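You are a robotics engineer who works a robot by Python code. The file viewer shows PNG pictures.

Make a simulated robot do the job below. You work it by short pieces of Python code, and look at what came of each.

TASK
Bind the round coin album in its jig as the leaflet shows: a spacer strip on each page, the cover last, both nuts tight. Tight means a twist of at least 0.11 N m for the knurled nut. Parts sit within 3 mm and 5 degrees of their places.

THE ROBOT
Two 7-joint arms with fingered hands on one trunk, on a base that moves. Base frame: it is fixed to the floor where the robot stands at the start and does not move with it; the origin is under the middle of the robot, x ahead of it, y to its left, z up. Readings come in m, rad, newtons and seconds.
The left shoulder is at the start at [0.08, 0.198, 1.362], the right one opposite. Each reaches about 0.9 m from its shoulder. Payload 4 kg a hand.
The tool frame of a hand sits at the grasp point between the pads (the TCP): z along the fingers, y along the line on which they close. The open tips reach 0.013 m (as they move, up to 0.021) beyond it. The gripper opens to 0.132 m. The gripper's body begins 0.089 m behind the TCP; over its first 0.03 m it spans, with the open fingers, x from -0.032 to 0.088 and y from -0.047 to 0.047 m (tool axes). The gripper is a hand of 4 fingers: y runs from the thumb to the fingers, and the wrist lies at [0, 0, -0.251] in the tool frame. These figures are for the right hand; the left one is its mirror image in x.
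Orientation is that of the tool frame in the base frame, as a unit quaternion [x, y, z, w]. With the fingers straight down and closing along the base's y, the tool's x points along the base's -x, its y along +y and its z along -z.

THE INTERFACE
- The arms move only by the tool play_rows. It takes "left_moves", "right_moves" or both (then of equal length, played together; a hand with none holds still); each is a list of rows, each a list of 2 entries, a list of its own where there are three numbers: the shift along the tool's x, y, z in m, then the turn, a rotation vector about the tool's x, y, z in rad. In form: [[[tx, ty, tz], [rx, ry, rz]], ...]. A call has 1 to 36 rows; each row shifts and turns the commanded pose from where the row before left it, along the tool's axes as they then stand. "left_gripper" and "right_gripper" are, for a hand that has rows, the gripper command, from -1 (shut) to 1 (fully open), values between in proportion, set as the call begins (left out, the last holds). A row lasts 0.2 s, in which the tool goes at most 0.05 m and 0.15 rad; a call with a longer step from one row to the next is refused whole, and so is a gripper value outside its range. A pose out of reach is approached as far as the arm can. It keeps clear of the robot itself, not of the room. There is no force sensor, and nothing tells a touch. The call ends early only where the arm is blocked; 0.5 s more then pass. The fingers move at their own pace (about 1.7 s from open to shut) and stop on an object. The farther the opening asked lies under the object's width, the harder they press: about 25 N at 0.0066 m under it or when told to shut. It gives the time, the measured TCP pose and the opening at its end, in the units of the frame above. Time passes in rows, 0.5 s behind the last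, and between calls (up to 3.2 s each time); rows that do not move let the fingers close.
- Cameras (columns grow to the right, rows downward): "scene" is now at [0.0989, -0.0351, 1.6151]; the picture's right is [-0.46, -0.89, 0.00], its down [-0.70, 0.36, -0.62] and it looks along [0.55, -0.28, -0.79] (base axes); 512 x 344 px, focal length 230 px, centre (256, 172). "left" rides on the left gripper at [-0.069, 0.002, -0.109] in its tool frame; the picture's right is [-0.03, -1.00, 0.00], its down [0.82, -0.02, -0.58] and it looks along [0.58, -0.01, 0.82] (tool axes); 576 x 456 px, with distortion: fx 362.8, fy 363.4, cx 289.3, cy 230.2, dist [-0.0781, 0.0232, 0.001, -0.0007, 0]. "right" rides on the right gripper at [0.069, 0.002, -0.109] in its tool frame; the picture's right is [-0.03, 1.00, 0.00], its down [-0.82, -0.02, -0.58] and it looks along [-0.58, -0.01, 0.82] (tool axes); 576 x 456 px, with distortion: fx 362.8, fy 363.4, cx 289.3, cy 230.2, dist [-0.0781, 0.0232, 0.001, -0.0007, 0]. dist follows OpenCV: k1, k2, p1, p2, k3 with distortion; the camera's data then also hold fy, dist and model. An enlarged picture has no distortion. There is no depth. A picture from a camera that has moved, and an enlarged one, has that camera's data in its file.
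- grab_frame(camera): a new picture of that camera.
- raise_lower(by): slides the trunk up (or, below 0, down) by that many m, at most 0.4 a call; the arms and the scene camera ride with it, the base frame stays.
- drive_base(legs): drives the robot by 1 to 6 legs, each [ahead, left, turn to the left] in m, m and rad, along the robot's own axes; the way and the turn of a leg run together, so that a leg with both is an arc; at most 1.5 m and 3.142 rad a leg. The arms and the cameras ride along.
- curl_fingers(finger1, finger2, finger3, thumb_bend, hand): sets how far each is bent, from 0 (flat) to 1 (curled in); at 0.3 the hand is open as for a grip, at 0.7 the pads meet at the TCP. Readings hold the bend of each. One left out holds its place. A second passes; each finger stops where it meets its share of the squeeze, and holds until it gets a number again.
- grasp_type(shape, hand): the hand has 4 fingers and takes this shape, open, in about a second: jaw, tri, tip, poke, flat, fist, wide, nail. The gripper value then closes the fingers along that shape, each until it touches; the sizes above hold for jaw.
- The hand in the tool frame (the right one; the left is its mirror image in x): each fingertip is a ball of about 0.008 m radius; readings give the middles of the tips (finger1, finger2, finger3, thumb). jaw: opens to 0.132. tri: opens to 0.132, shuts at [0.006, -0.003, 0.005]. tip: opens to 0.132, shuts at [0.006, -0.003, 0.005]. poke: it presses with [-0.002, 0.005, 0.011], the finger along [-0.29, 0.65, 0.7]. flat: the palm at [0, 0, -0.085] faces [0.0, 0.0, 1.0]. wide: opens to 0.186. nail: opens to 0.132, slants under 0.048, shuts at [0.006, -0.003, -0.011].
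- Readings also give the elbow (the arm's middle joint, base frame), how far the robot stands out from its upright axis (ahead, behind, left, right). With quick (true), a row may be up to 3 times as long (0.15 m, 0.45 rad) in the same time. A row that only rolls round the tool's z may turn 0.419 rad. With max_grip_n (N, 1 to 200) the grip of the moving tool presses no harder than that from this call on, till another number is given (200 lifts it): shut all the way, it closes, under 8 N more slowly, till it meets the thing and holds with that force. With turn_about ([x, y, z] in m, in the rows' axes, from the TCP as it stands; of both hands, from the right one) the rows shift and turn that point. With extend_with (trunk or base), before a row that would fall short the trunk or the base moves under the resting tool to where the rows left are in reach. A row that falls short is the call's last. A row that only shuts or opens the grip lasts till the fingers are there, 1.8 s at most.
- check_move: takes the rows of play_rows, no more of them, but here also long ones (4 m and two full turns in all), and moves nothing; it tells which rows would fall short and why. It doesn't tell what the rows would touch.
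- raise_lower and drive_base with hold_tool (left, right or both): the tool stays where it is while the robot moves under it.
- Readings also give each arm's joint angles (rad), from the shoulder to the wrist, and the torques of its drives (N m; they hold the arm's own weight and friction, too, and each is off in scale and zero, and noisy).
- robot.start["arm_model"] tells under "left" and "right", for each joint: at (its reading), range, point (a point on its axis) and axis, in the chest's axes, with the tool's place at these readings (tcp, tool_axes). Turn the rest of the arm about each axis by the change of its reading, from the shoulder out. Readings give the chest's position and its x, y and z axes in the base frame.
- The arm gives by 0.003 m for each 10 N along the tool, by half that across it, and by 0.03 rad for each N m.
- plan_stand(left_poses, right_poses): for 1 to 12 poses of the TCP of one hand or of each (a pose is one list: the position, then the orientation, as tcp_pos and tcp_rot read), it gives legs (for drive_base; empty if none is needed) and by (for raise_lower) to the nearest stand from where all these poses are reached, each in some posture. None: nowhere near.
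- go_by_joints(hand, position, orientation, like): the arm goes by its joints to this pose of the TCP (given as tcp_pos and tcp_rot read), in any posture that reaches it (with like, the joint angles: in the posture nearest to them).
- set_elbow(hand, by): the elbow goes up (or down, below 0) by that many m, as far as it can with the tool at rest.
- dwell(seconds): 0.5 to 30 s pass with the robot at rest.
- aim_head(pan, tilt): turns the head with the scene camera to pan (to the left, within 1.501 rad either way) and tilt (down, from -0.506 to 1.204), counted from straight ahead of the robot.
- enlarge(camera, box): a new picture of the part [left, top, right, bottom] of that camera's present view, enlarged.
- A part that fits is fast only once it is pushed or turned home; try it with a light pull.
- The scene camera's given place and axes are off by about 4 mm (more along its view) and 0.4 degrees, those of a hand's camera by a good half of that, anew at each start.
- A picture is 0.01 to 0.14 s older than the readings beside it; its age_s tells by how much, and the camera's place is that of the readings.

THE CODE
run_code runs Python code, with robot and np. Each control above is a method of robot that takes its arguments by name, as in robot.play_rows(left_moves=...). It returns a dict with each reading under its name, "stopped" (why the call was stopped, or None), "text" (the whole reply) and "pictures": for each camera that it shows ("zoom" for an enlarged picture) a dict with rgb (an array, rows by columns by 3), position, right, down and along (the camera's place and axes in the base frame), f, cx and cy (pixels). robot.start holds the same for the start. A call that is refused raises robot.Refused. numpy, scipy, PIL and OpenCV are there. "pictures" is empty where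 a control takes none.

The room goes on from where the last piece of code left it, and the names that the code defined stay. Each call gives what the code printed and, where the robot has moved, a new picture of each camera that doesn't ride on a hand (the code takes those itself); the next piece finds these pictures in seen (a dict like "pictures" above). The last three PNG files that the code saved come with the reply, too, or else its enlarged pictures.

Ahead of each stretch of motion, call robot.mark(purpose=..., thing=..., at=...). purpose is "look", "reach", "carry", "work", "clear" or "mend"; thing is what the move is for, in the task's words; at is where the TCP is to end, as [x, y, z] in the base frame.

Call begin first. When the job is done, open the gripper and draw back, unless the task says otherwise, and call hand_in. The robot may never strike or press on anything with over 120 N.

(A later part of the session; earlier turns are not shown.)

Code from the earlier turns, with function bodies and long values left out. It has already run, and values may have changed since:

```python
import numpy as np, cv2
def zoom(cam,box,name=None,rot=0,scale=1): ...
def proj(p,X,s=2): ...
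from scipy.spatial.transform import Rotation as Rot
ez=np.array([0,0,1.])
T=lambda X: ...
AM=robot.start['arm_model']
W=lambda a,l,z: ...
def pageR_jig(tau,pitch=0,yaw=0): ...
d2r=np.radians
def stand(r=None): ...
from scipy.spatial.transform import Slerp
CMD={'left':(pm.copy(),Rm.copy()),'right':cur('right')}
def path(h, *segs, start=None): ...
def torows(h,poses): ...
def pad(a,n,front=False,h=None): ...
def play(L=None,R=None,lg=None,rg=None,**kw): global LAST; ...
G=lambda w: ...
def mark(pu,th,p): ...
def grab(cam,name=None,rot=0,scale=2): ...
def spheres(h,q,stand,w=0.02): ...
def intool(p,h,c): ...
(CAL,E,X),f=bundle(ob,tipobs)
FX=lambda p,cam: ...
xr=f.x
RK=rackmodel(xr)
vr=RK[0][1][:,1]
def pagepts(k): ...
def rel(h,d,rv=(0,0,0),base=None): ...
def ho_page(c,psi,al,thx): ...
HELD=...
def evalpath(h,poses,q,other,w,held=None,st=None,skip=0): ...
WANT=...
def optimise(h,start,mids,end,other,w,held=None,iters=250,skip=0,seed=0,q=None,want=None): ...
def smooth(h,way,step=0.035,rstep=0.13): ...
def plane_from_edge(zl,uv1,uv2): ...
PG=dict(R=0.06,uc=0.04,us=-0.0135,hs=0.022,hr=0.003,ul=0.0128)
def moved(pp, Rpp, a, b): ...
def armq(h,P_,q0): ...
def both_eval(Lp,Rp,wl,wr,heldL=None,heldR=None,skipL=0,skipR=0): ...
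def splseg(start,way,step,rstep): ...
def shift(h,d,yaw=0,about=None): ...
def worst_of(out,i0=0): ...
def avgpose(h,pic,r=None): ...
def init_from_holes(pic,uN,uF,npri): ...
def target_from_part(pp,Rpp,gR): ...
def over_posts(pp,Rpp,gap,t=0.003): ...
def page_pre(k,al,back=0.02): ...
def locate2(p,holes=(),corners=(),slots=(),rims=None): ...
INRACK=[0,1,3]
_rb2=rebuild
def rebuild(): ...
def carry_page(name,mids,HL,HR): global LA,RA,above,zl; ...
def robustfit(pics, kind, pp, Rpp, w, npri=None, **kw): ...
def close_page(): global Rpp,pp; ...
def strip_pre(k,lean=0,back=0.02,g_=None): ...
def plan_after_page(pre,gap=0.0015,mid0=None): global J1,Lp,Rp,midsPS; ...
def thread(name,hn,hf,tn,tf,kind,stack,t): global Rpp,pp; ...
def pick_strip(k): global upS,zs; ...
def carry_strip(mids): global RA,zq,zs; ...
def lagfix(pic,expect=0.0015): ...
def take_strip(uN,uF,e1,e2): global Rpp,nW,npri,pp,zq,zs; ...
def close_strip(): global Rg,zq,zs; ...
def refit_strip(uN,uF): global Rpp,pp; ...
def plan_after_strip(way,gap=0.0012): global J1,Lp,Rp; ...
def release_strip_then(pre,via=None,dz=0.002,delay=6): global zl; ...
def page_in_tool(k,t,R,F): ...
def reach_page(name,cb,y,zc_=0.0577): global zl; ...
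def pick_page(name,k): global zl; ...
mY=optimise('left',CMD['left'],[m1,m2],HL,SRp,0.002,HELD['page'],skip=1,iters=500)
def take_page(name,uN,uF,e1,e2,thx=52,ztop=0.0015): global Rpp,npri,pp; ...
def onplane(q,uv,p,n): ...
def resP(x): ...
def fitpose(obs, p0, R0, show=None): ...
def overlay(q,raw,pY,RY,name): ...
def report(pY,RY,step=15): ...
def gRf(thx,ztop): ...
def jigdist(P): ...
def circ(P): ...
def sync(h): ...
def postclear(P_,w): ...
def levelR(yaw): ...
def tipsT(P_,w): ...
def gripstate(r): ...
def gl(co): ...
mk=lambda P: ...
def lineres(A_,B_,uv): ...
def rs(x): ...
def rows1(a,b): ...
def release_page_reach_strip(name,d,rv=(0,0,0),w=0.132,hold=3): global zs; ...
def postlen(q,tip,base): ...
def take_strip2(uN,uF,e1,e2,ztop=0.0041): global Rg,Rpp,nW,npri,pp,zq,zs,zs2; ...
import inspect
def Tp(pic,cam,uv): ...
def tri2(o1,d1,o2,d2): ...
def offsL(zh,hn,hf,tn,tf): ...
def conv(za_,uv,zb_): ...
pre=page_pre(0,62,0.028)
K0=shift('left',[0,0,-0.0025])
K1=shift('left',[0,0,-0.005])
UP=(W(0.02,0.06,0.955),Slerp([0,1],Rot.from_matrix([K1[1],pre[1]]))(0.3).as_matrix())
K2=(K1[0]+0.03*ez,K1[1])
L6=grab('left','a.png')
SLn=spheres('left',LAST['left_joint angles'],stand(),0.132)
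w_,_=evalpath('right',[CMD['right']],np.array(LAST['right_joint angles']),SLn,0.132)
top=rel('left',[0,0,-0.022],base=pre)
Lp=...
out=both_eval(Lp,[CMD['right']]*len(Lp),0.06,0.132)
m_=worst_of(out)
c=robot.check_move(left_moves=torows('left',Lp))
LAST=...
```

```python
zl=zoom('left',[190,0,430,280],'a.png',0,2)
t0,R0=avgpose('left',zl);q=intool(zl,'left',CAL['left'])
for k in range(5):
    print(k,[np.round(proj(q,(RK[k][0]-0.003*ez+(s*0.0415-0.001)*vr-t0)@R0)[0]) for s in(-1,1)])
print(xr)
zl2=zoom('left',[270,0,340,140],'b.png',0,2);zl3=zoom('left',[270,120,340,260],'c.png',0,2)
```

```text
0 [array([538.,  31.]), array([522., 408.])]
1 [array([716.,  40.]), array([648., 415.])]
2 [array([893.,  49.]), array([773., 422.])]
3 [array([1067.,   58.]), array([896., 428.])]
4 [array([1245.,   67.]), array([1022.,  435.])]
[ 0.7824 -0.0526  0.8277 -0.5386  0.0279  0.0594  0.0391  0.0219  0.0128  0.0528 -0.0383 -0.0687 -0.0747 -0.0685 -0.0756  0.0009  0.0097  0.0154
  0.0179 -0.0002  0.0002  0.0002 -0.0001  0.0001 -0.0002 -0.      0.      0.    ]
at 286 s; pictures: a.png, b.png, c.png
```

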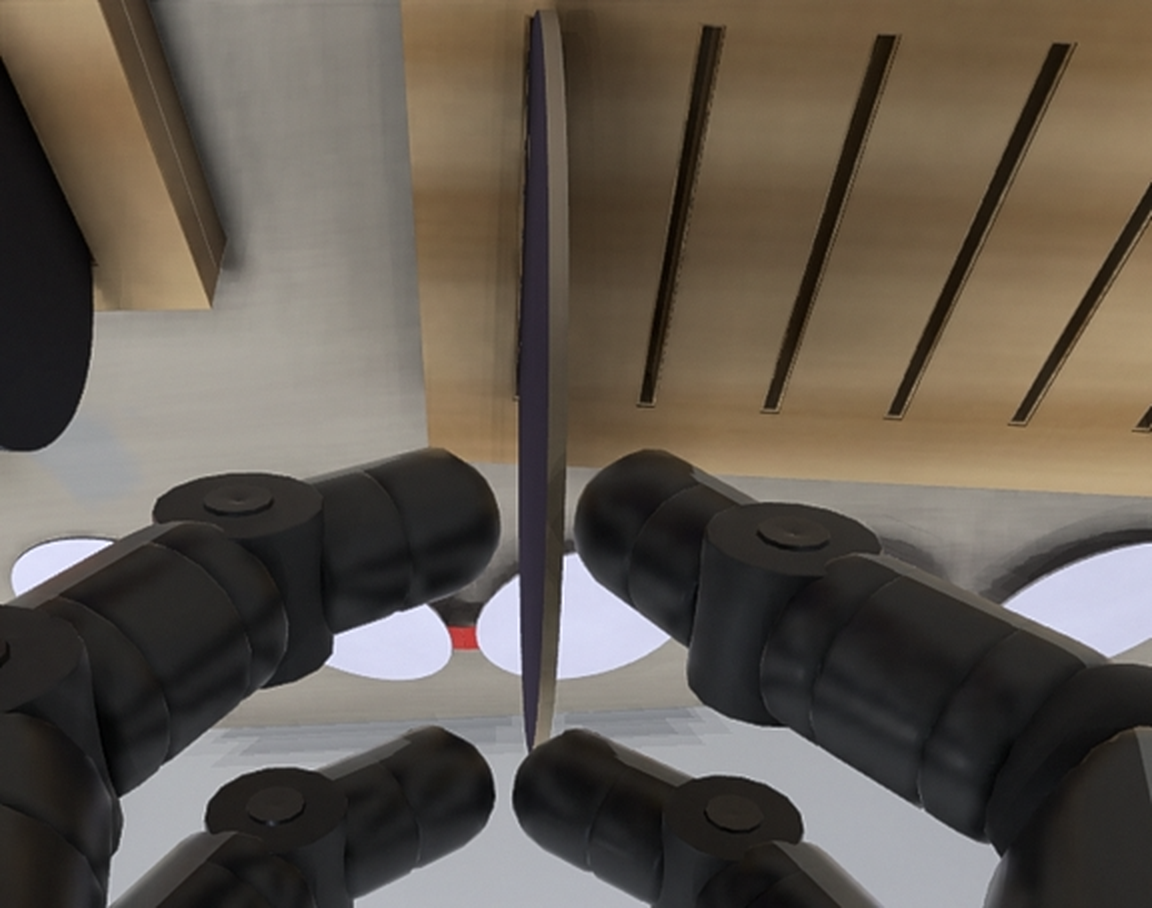

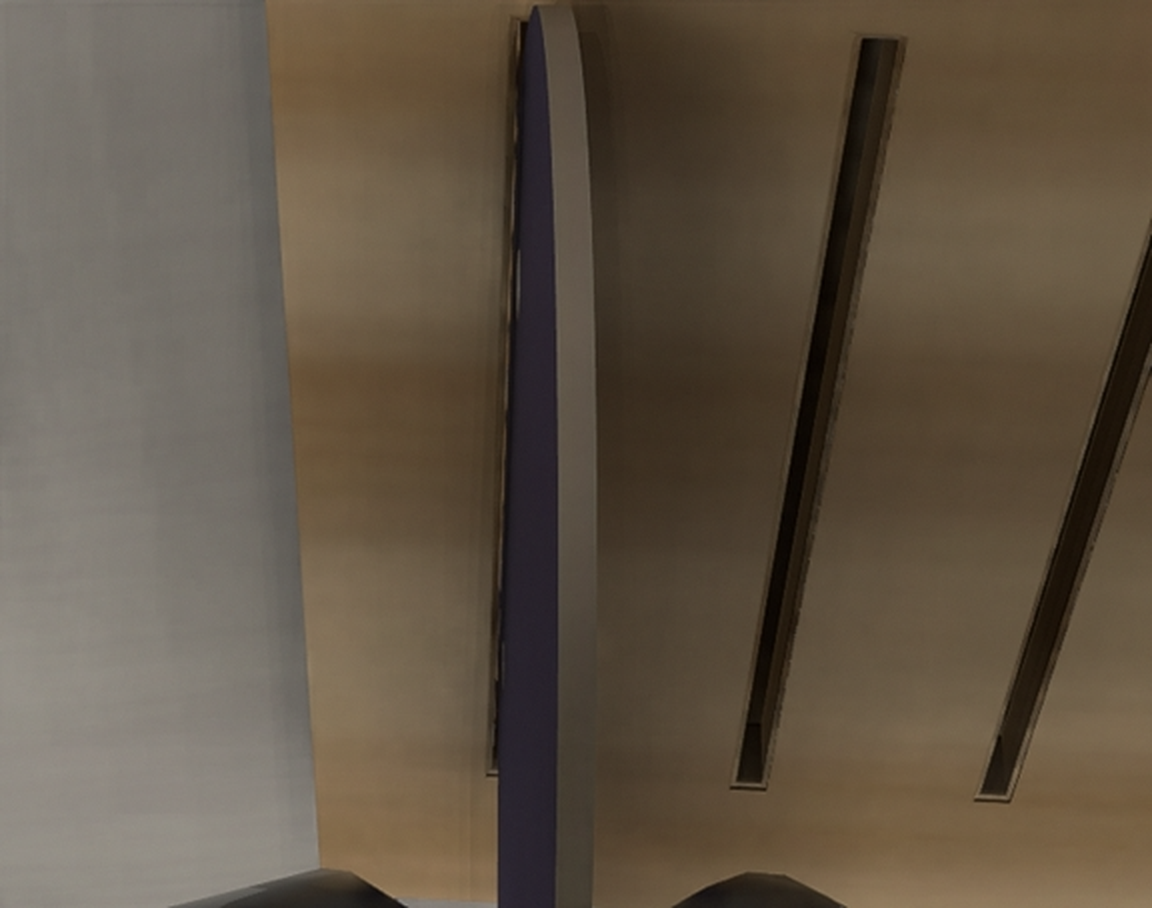

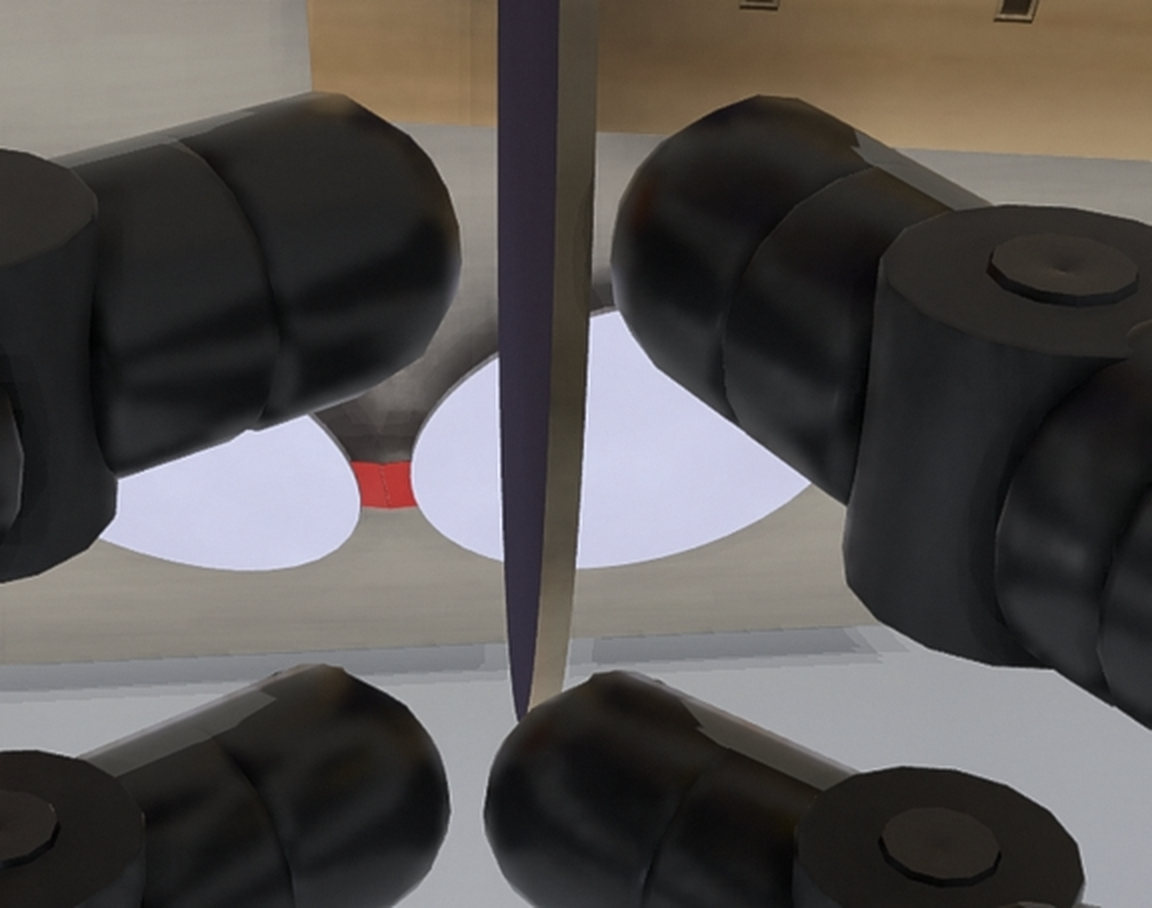

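```python
rim=[conv(zl2,u,zl) for u in [(552,8),(563,60),(571,150),(576,300),(577,500),(577,700),(575,880)]]+[conv(zl3,u,zl) for u in [(573,300),(565,480),(557,620),(547,695)]]
sl_=[(1,-1,(714,27)),(2,-1,(888,36)),(3,-1,(1064,44)),(1,1,(646,404)),(2,1,(770,410)),(3,1,(894,416)),(4,1,(1017,423))]
t,R,F=locate2(zl,slots=sl_,rims={0:[np.array(u) for u in rim]})
cb,nb,y=page_in_tool(0,t,R,F);print(LAST['left_fingertips'])
```

```text
corr [ 0.3 -0.   3.   0.2 -0.5  0.4] lean change {0: np.float64(-1.9)} rms 0.61
centre [-0.0036 -0.0044  0.0875] normal [-0.0171 -0.9994  0.0294] y at rim -0.006075313241052346
[[-0.0174, 0.0079, 0.004], [0.0177, 0.0088, 0.0038], [0.0173, -0.0094, 0.0036], [-0.0189, -0.0149, 0.0035]]
at 286 s; pictures: none, as the robot has not moved
```

```python
A1=rel('left',[cb[0],y,0.008]);A2=rel('left',[0,0,cb[2]-0.0577-0.008],base=A1)
mark('reach','cover',A2[0]);r=play(path('left',([A1],0.006,0.1),([A2],0.006,0.1)),lg=G(0.014));print(LAST['left_fingertips'])
zl=zoom('left',[190,0,430,290],'a.png',0,2)
```

```text
left T [0.1505 0.0767 0.9162] err mm [ 0.8 -4.6  1.3] deg [ 0.01 -0.1  -0.03] w 0.0129 q [-0.068, -0.035, 0.878, 1.227, 0.752, -1.939, -1.086]
t 287.7 chest [0.1302, 0.0164, 1.2769]
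[[-0.0175, 0.0156, 0.0041], [0.0182, 0.0151, 0.0056], [0.0179, -0.0142, 0.0047], [-0.0186, -0.0151, 0.0058]]
at 288 s; pictures: scene, a.png
```

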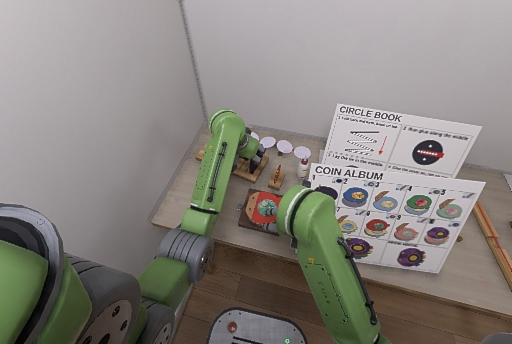

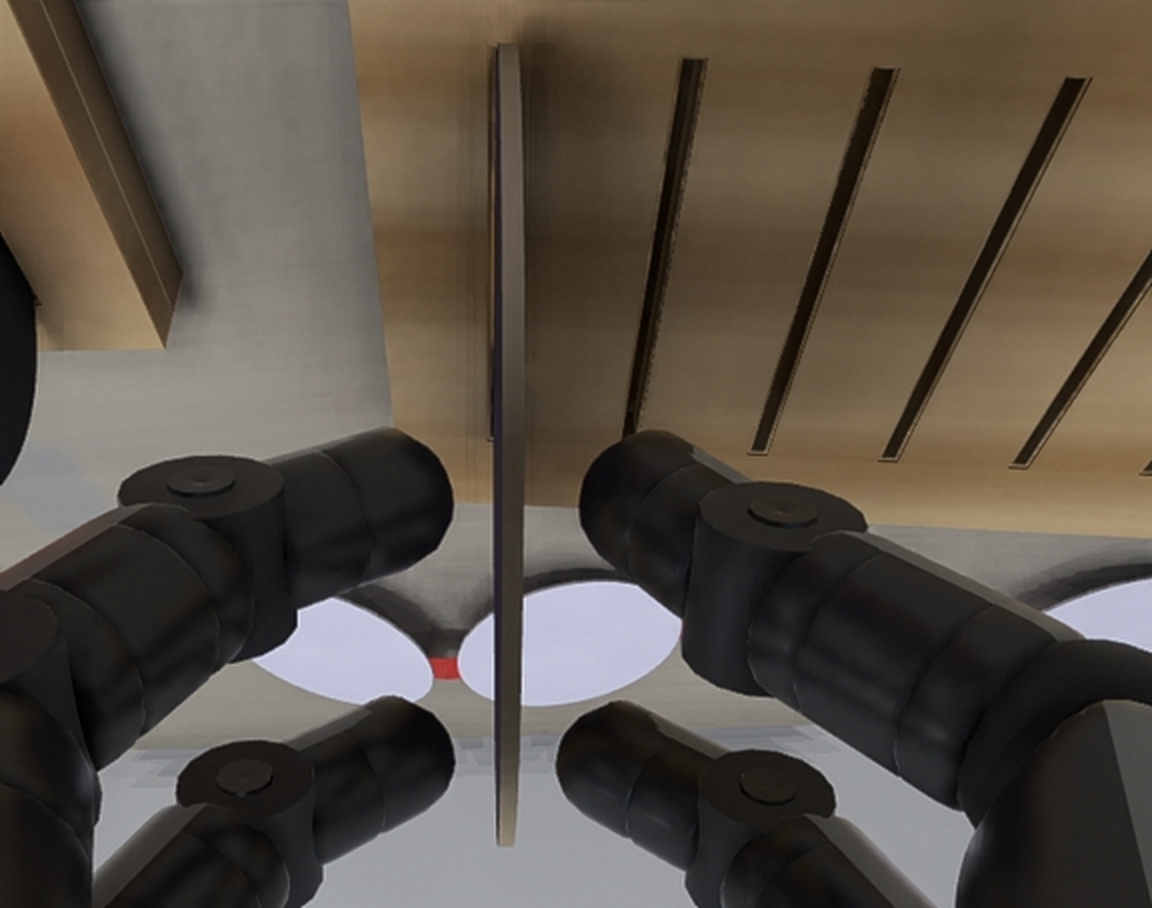

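```python
mark('reach','cover',CMD['left'][0]);r=play([CMD['left']],lg=-1);print(r['left_fingertips'])
assert r['left_grip_width']<0.0045
up=RK[0][1][:,0];A4=(CMD['left'][0]+0.028*up,CMD['left'][1]);mark('carry','cover',A4[0])
r=play(path('left',([A4],0.008,0.1)));zl=zoom('left',[190,0,430,310],'a.png',0,2);print(r['left_fingertips'])
INRACK.remove(0)
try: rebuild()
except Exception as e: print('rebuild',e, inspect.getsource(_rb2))
zs=zoom('scene',[215,125,305,185],'b.png',0,2)
```

```text
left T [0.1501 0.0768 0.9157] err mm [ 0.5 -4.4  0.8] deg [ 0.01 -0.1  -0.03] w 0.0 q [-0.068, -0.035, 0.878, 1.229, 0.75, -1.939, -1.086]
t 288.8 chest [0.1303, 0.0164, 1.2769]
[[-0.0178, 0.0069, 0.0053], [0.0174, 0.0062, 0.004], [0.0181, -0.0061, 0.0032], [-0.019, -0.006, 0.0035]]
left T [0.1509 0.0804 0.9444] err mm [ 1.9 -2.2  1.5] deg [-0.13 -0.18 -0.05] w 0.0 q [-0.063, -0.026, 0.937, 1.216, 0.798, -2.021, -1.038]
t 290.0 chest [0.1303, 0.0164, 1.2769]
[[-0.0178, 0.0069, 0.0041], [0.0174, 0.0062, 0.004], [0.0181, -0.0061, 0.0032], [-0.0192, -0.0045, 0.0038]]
at 290 s; pictures: scene, a.png, b.png
```

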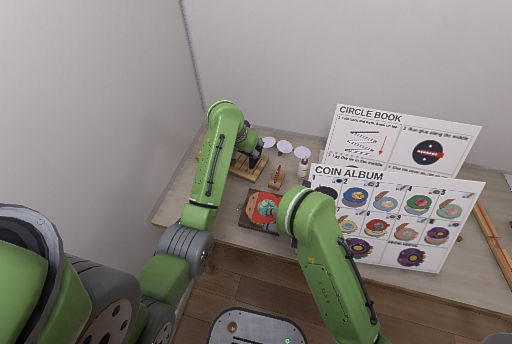

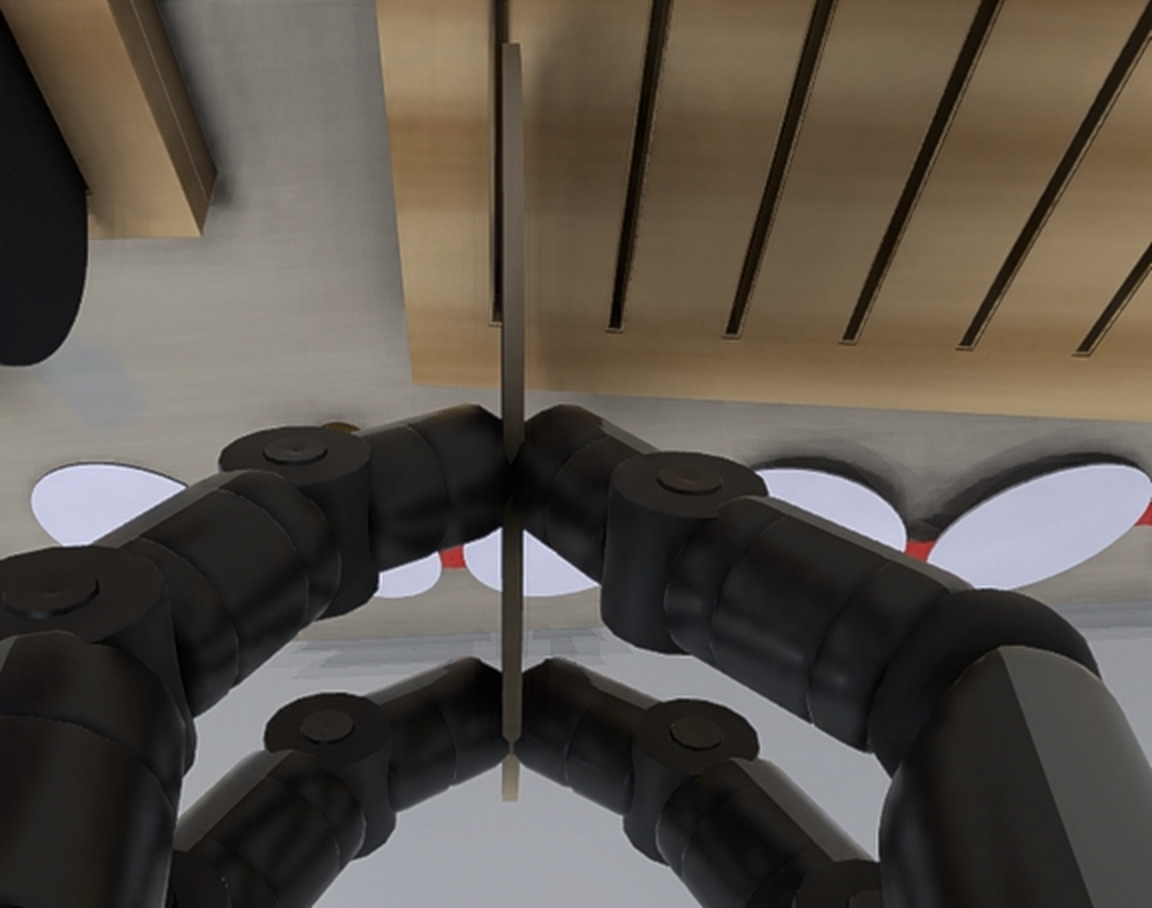

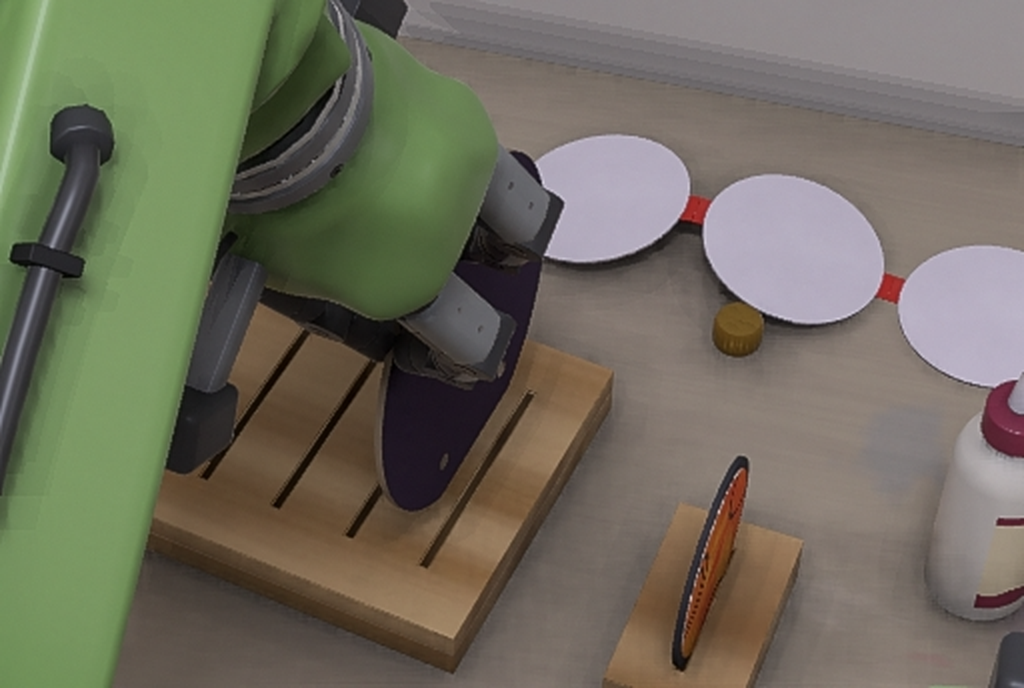

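```python
for u in [(238,210),(227,232),(283,275),(300,258),(420,291),(170,40)]:
    x=T(onplane(FX(L6,'left'),u,0.841*ez,ez));print(x,np.round(np.degrees(np.arctan2(x[0],-x[1])),1),np.round(np.hypot(x[0],x[1]),4))
print(pageR_jig(0))
for thx in(60,66,70,73.5):
    g_=gRf(thx,0.001);pR=g_[1].T;pp_=-pR@g_[0];J=over_posts(pp_,pR,0.004)
    print(thx,armq('right',J,[-0.58,-0.05,1.28,0.58,2.32,2.29,-2.68]))
print(AM['right']['range'])
```

```text
[ 0.0289 -0.0546  0.841 ] 27.9 0.0618
[ 0.0362 -0.0609  0.841 ] 30.7 0.0708
[ 0.0524 -0.047   0.841 ] 48.1 0.0704
[ 0.0464 -0.0392  0.841 ] 49.8 0.0608
[ 0.0601 -0.0012  0.841 ] 88.8 0.0601
[-0.0208 -0.0569  0.841 ] -20.1 0.0606
[[-0.3256  0.9455  0.    ]
 [-0.9455 -0.3256  0.    ]
 [ 0.      0.      1.    ]]
60 [-0.5874 -0.0651  1.2697  0.5783  2.3447  2.2336 -2.7812]
66 [-0.5872 -0.0681  1.2842  0.5602  2.3515  2.2225 -2.8796]
70 [-0.5872 -0.0699  1.2938  0.548   2.356   2.2153 -2.9449]
73.5 [-0.5872 -0.0714  1.3022  0.5372  2.36    2.209  -3.002 ]
[[-1.8675, 1.8675], [-1.15192, 2.16421], [-0.45379, 1.65806], [0.03491, 2.56563], [-2.86234, 2.86234], [-2.86234, 2.86234], [-3.00197, 3.00197]]
at 290 s; pictures: none, as the robot has not moved
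```

```python
print(PG)
THX=70
HL,HR=ho_page(W(0.02,0.11,0.93),d2r(20),d2r(62),d2r(THX))
SRp=spheres('right',LAST['right_joint angles'],stand(),0.132)
m=optimise('left',CMD['left'],list(mY),HL,SRp,0.002,HELD['page'],skip=1,iters=500)
Lp=smooth('left',m+[HL],0.032,0.125)
above=(HR[0]+0.035*ez,HR[1])
midR=(W(-0.05,0.0,0.985),Slerp([0,1],Rot.from_matrix([CMD['right'][1],HR[1]]))(0.45).as_matrix())
Rb=splseg(CMD['right'],[midR,above],0.025,0.1);print(len(Lp),len(Rb))
for delay in (len(Lp),len(Lp)-3,len(Lp)-5,len(Lp)-7):
    Rp=[CMD['right']]*delay+Rb;n=len(Rp);out=both_eval(pad(Lp,n),Rp,0.002,0.132,HELD['page'],None)
    print(delay,end=' ');worst_of(out[:-2]);worst_of(out[-2:])
```

```text
{'R': 0.06, 'uc': 0.04, 'us': -0.014, 'hs': 0.022, 'hr': 0.003, 'ul': 0.013}
422 cost 0.0144 rows 12.4 {'hrack': 0.028, 'arms': 0.023, 'col': 0.022}
15 10
15 {'Lhrack': 0.03, 'Larms': -0.011, 'Lcol': 0.022, 'Rleaf': 0.026}
{'Larms': 0.025}
12 {'Lhrack': 0.03, 'Larms': -0.011, 'Lcol': 0.022, 'Rleaf': 0.026}
{'Larms': 0.025}
10 {'Lhrack': 0.03, 'Larms': -0.007, 'Lcol': 0.022, 'Rleaf': 0.026}
{'Larms': 0.025}
8 {'Lhrack': 0.03, 'Larms': -0.005, 'Lcol': 0.022, 'Rleaf': 0.026}
{'Larms': 0.025}
at 290 s; pictures: none, as the robot has not moved
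```

```python
out=both_eval(Lp,[CMD['right']]*len(Lp),0.002,0.132,HELD['page'],None);qLH=out[-1][2]
SLH=np.vstack([spheres('left',qLH,stand(),0.002),np.c_[HL[0]+HELD['page'][:,:3]@HL[1].T,HELD['page'][:,3]]])
above=(HR[0]+0.035*ez,HR[1]);print(WANT)
m0=[(W(-0.03,-0.02,0.99),Slerp([0,1],Rot.from_matrix([CMD['right'][1],HR[1]]))(0.3).as_matrix()),(W(0.015,0.06,0.99),Slerp([0,1],Rot.from_matrix([CMD['right'][1],HR[1]]))(0.8).as_matrix())]
mR=optimise('right',CMD['right'],m0,above,SLH,0.132,None,iters=500)
Rb=splseg(CMD['right'],mR+[above],0.025,0.1);print(len(Lp),len(Rb),[T(x[0]) for x in mR])
for delay in (len(Lp),len(Lp)-3,len(Lp)-5,len(Lp)-7):
    Rp=[CMD['right']]*delay+Rb;n=len(Rp);out=both_eval(pad(Lp,n),Rp,0.002,0.132,HELD['page'],None)
    print(delay,end=' ');worst_of(out)
```

```text
{'pages': 0.012, 'hpages': 0.016, 'arms': 0.03, 'col': 0.018, 'leaf': 0.03, 'wall': 0.03, 'jig': 0.02, 'hjig': 0.02, 'table': 0.02, 'htable': 0.02, 'hleaf': 0.03, 'hwall': 0.03, 'coin': 0.02, 'hcoin': 0.02, 'sing': 0.035, 'q6': 0.015, 'ik': 0, 'hrack': 0.015, 'rack': 0.005}
471 cost 0.0095 rows 7.6 {'leaf': 0.033, 'arms': 0.025, 'col': 0.048, 'q6': np.float64(0.036)}
15 13 [array([-0.0541, -0.0521,  1.0099]), array([0.0096, 0.0821, 1.0043])]
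15 {'Lhrack': 0.03, 'Larms': 0.02, 'Lcol': 0.022, 'Rleaf': 0.032, 'Rq6': 0.036}
12 {'Lhrack': 0.03, 'Larms': 0.025, 'Lcol': 0.022, 'Rleaf': 0.032, 'Rq6': 0.036}
10 {'Lhrack': 0.03, 'Larms': 0.025, 'Lcol': 0.022, 'Rleaf': 0.032, 'Rq6': 0.036}
8 {'Lhrack': 0.03, 'Larms': 0.018, 'Lcol': 0.022, 'Rleaf': 0.032, 'Rq6': 0.036}
at 290 s; pictures: none, as the robot has not moved
```

```python
Rp=[CMD['right']]*10+Rb;n=len(Rp);Lp2=pad(Lp,n)
c=robot.check_move(left_moves=torows('left',Lp2),right_moves=torows('right',Rp));print(c['text'][:200].split('\n')[0])
assert c['text'].startswith('every row')
mark('carry','cover',HL[0]);r=play(Lp2,Rp);print(LAST['left_fingertips'],LAST['right_fingertips'])
zl=zoom('left',[190,0,430,310],'a.png',0,2);RA=grab('right','b.png')
```

```text
every row is in reach
left T [-0.0324  0.0887  0.929 ] err mm [ 1.  -2.1 -1. ] deg [-0.11 -0.12 -0.08] w 0.0 q [-0.815, -0.654, 0.269, 1.929, -1.222, -1.318, -1.166]
right T [0.021  0.1085 0.9673] err mm [ 0.5 -1.8  0.3] deg [-0.4   0.66 -0.05] w 0.1314 q [-0.724, 0.51, 0.998, 0.393, 2.183, 2.464, -2.244]
t 295.1 chest [0.1326, 0.0183, 1.2779]
[[-0.0189, 0.0058, 0.0041], [0.0174, 0.0062, 0.004], [0.0181, -0.0061, 0.0032], [-0.0192, -0.0045, 0.0038]] [[0.0178, 0.0741, 0.005], [-0.0178, 0.0745, 0.0057], [-0.0182, -0.0742, 0.0053], [0.0183, -0.0738, 0.0051]]
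at 295 s; pictures: scene, a.png, b.png
```

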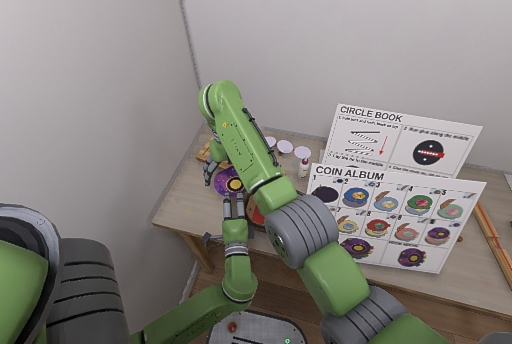

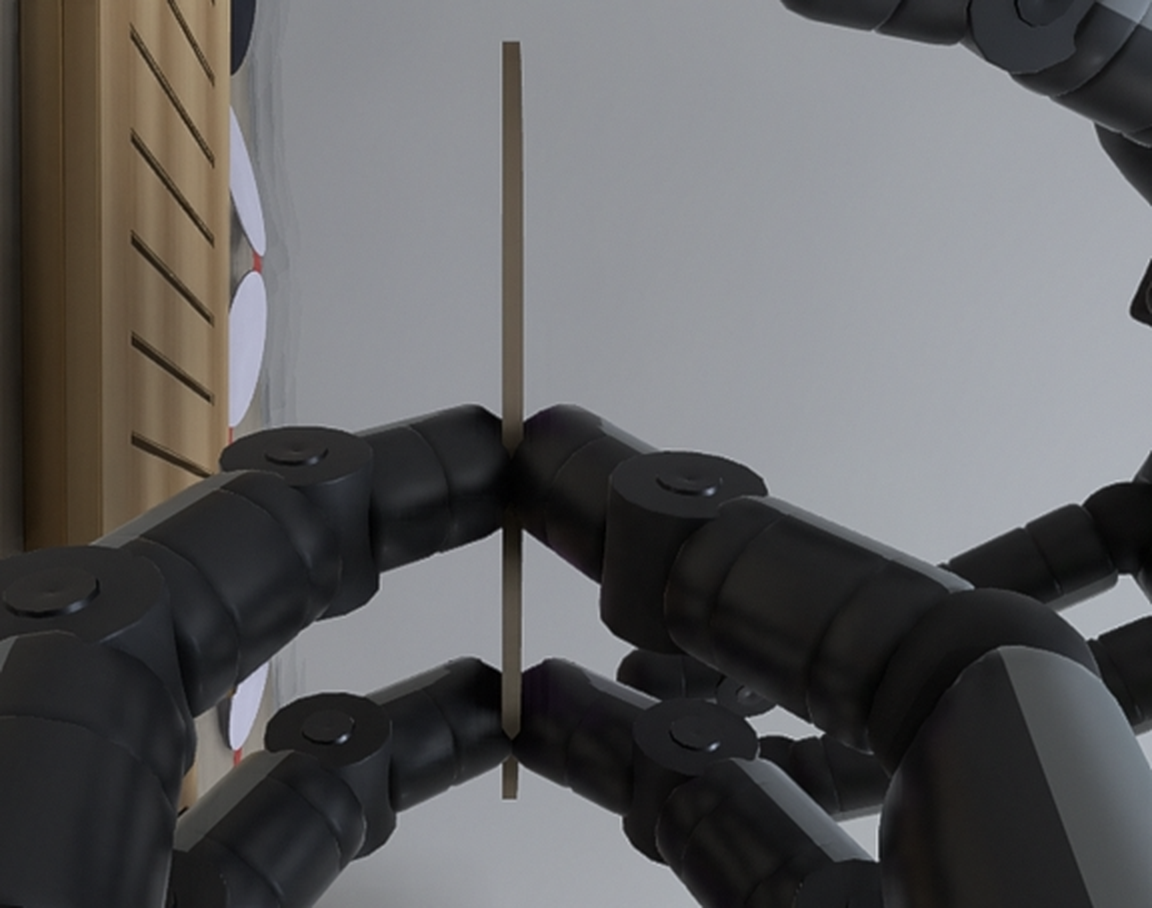

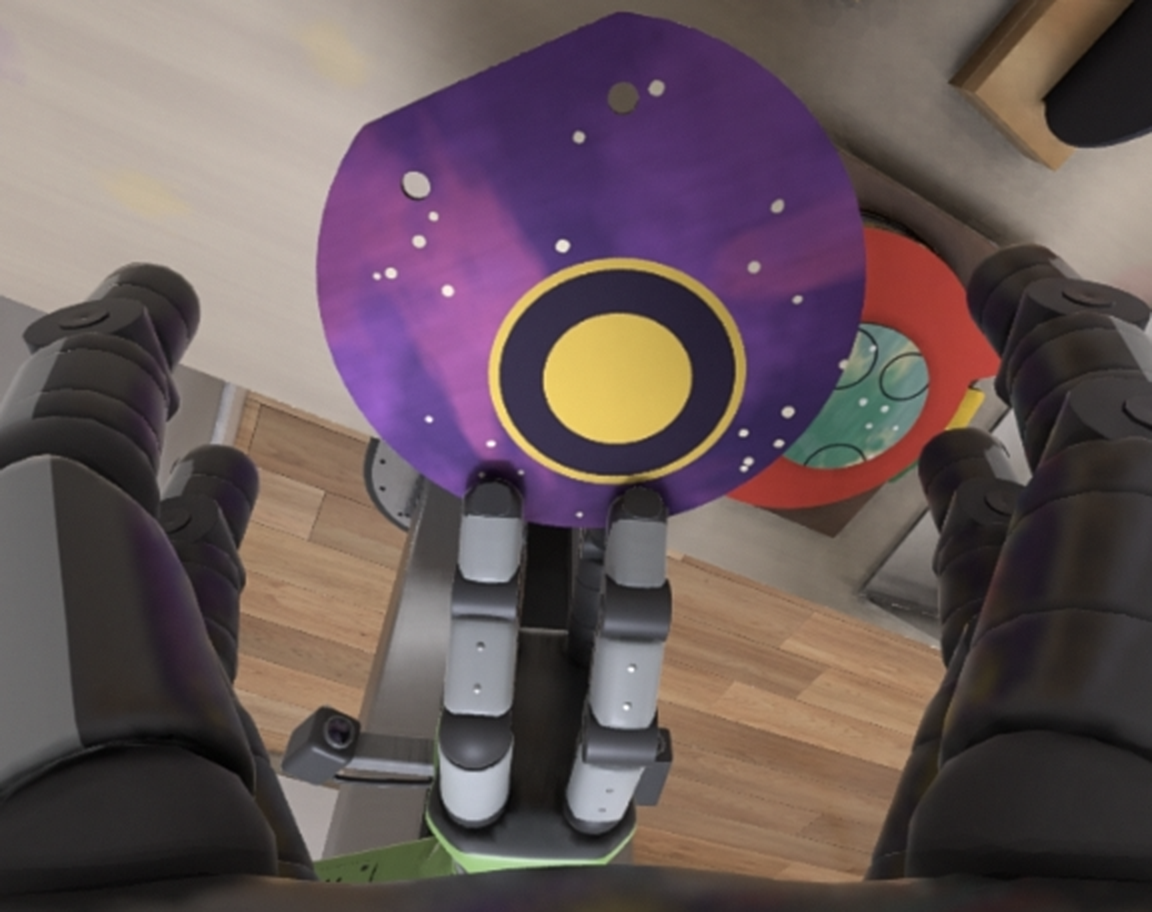

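```python
o,n=plane_from_edge(zl,(512,42),(510,798));RL=avgpose('left',zl)[1];npri=avgpose('right',RA)[1].T@RL@n
p0,R0p=init_from_holes(RA,(416,185),(623,98),npri)
pp,Rpp,g=robustfit([RA],'page',p0,R0p,0.132,npri,nsig=0.008);c=pp+0.04*Rpp[:,0];print('centre',c,'n',Rpp[:,2],npri)
assert abs(c[0])<0.012 and abs(c[1])<0.012 and abs(c[2]-0.036)<0.008
nW=avgpose('right',RA)[1]@Rpp[:,2];print('nW',nW)
s0=CMD['right'];Bn=target_from_part(pp,Rpp,gRf(THX,0.0012));B1=rel('right',[0,0,-0.024],base=Bn)
mark('reach','cover',Bn[0]);r=play(None,path('right',([B1],0.010,0.1),([Bn],0.009,0.1)))
Rg=grab('right');pp,Rpp=moved(pp,Rpp,s0,Bn);npri=avgpose('right',Rg)[1].T@nW
pp,Rpp,g=robustfit([Rg],'page',pp,Rpp,0.132,npri,nsig=0.008);c=pp+0.04*Rpp[:,0];print('centre',c,'n',Rpp[:,2],'thx',np.degrees(np.arctan2(Rpp[1,1],Rpp[1,0])))
grab('left','a.png')
```

```text
fit n [157] med res 0.39 inliers 0.93 {}
centre [-0.0013  0.0016  0.0388] n [-0.0042 -0.0125 -0.9999] [-0.0085 -0.0187 -0.9998]
nW [0.0046 0.0185 0.9998]
right T [0.0184 0.1084 0.929 ] err mm [-0.9  0.8 -0.4] deg [-0.46  0.14  0.15] w 0.1314 q [-0.731, 0.457, 0.929, 0.471, 2.236, 2.368, -2.176]
t 296.6 chest [0.131, 0.0166, 1.2758]
fit n [156] med res 0.37 inliers 0.93 {}
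centre [ 0.0004  0.0011 -0.0008] n [ 0.0069  0.0035 -1.    ] thx 70.22152449788685
at 297 s; pictures: scene, b.png, a.png
```

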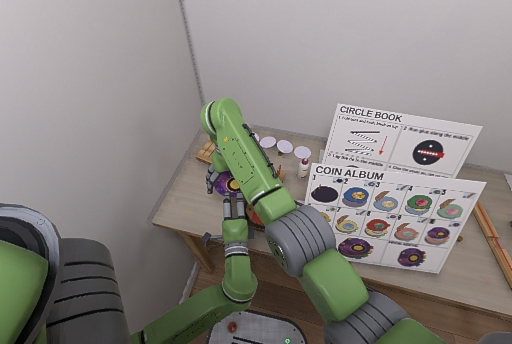

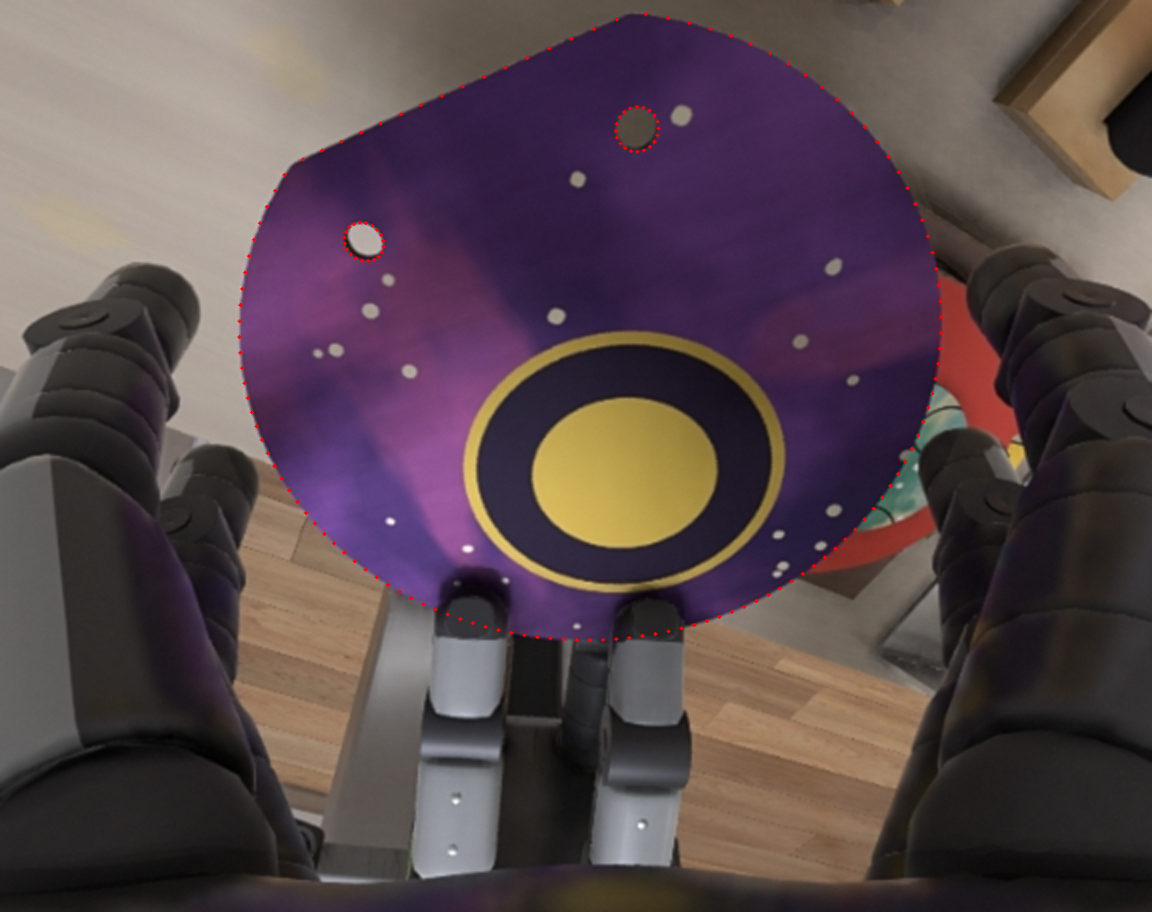

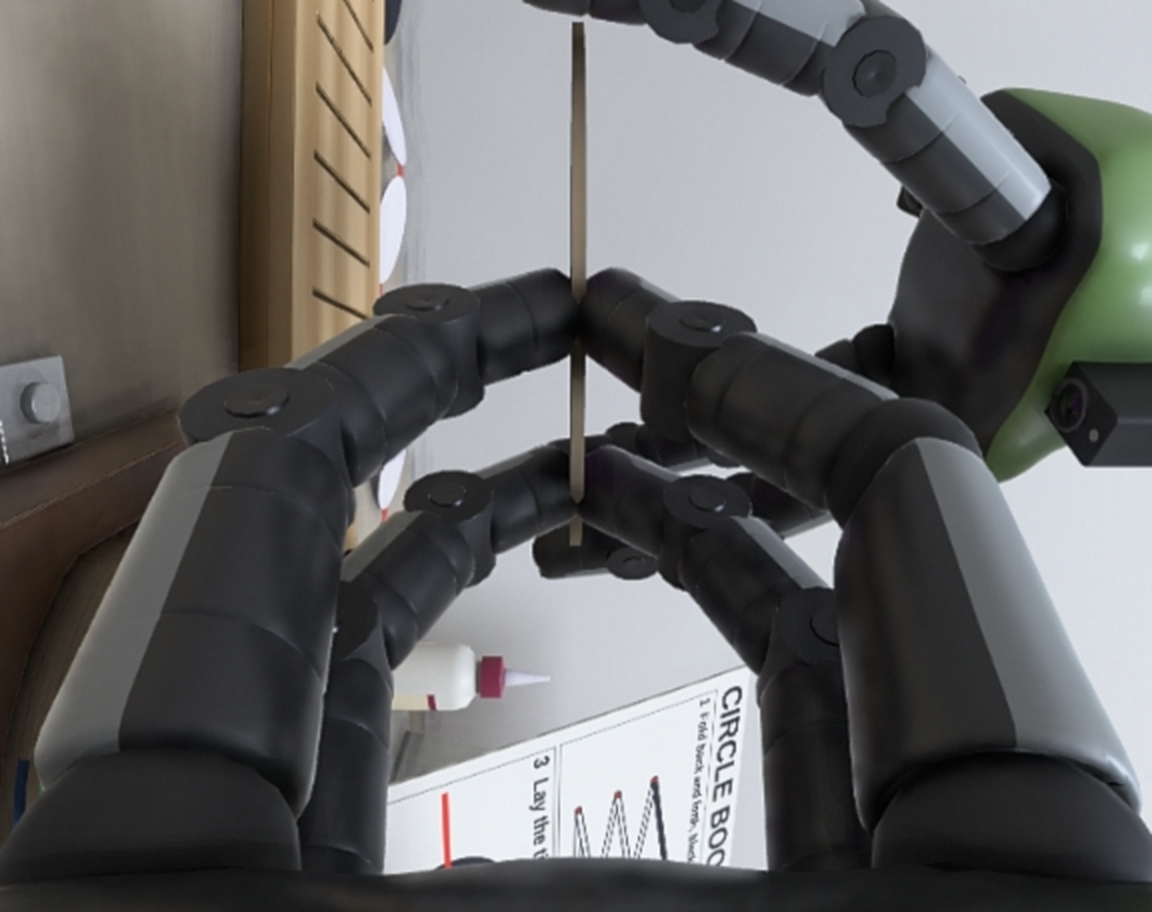

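```python
s0=CMD['right'];B3=rel('right',[0.0003,0.0008,-0.0022])
mark('reach','cover',B3[0]);r=play(None,[B3]*4,rg=-1,max_grip_n=8);print(r['right_fingertips'])
Rg=grab('right');pp,Rpp=moved(pp,Rpp,s0,B3);grab('left','a.png')
pp,Rpp,g=robustfit([Rg],'page',pp,Rpp,r['right_grip_width'],npri);print(pp,'centre',pp+0.04*Rpp[:,0],'n',Rpp[:,2],'thx',np.degrees(np.arctan2(Rpp[1,1],Rpp[1,0])))
```

```text
right T [0.0198 0.1072 0.9294] err mm [-0.4 -0.1 -2.2] deg [-0.46  0.14  0.15] w 0.1117 q [-0.73, 0.463, 0.929, 0.466, 2.234, 2.37, -2.18]
t 297.9 chest [0.131, 0.0166, 1.2758]
[[0.0179, 0.0628, 0.0055], [-0.0183, 0.0645, 0.0045], [-0.0173, -0.0629, 0.0056], [0.0181, -0.063, 0.0054]]
fit n [132] med res 0.37 inliers 0.92 {}
[ 0.0368 -0.013   0.001 ] centre [-0.0009  0.0005  0.0009] n [ 0.0031  0.0022 -1.    ] thx 70.28901963816914
at 298 s; pictures: scene, a.png, b.png
```

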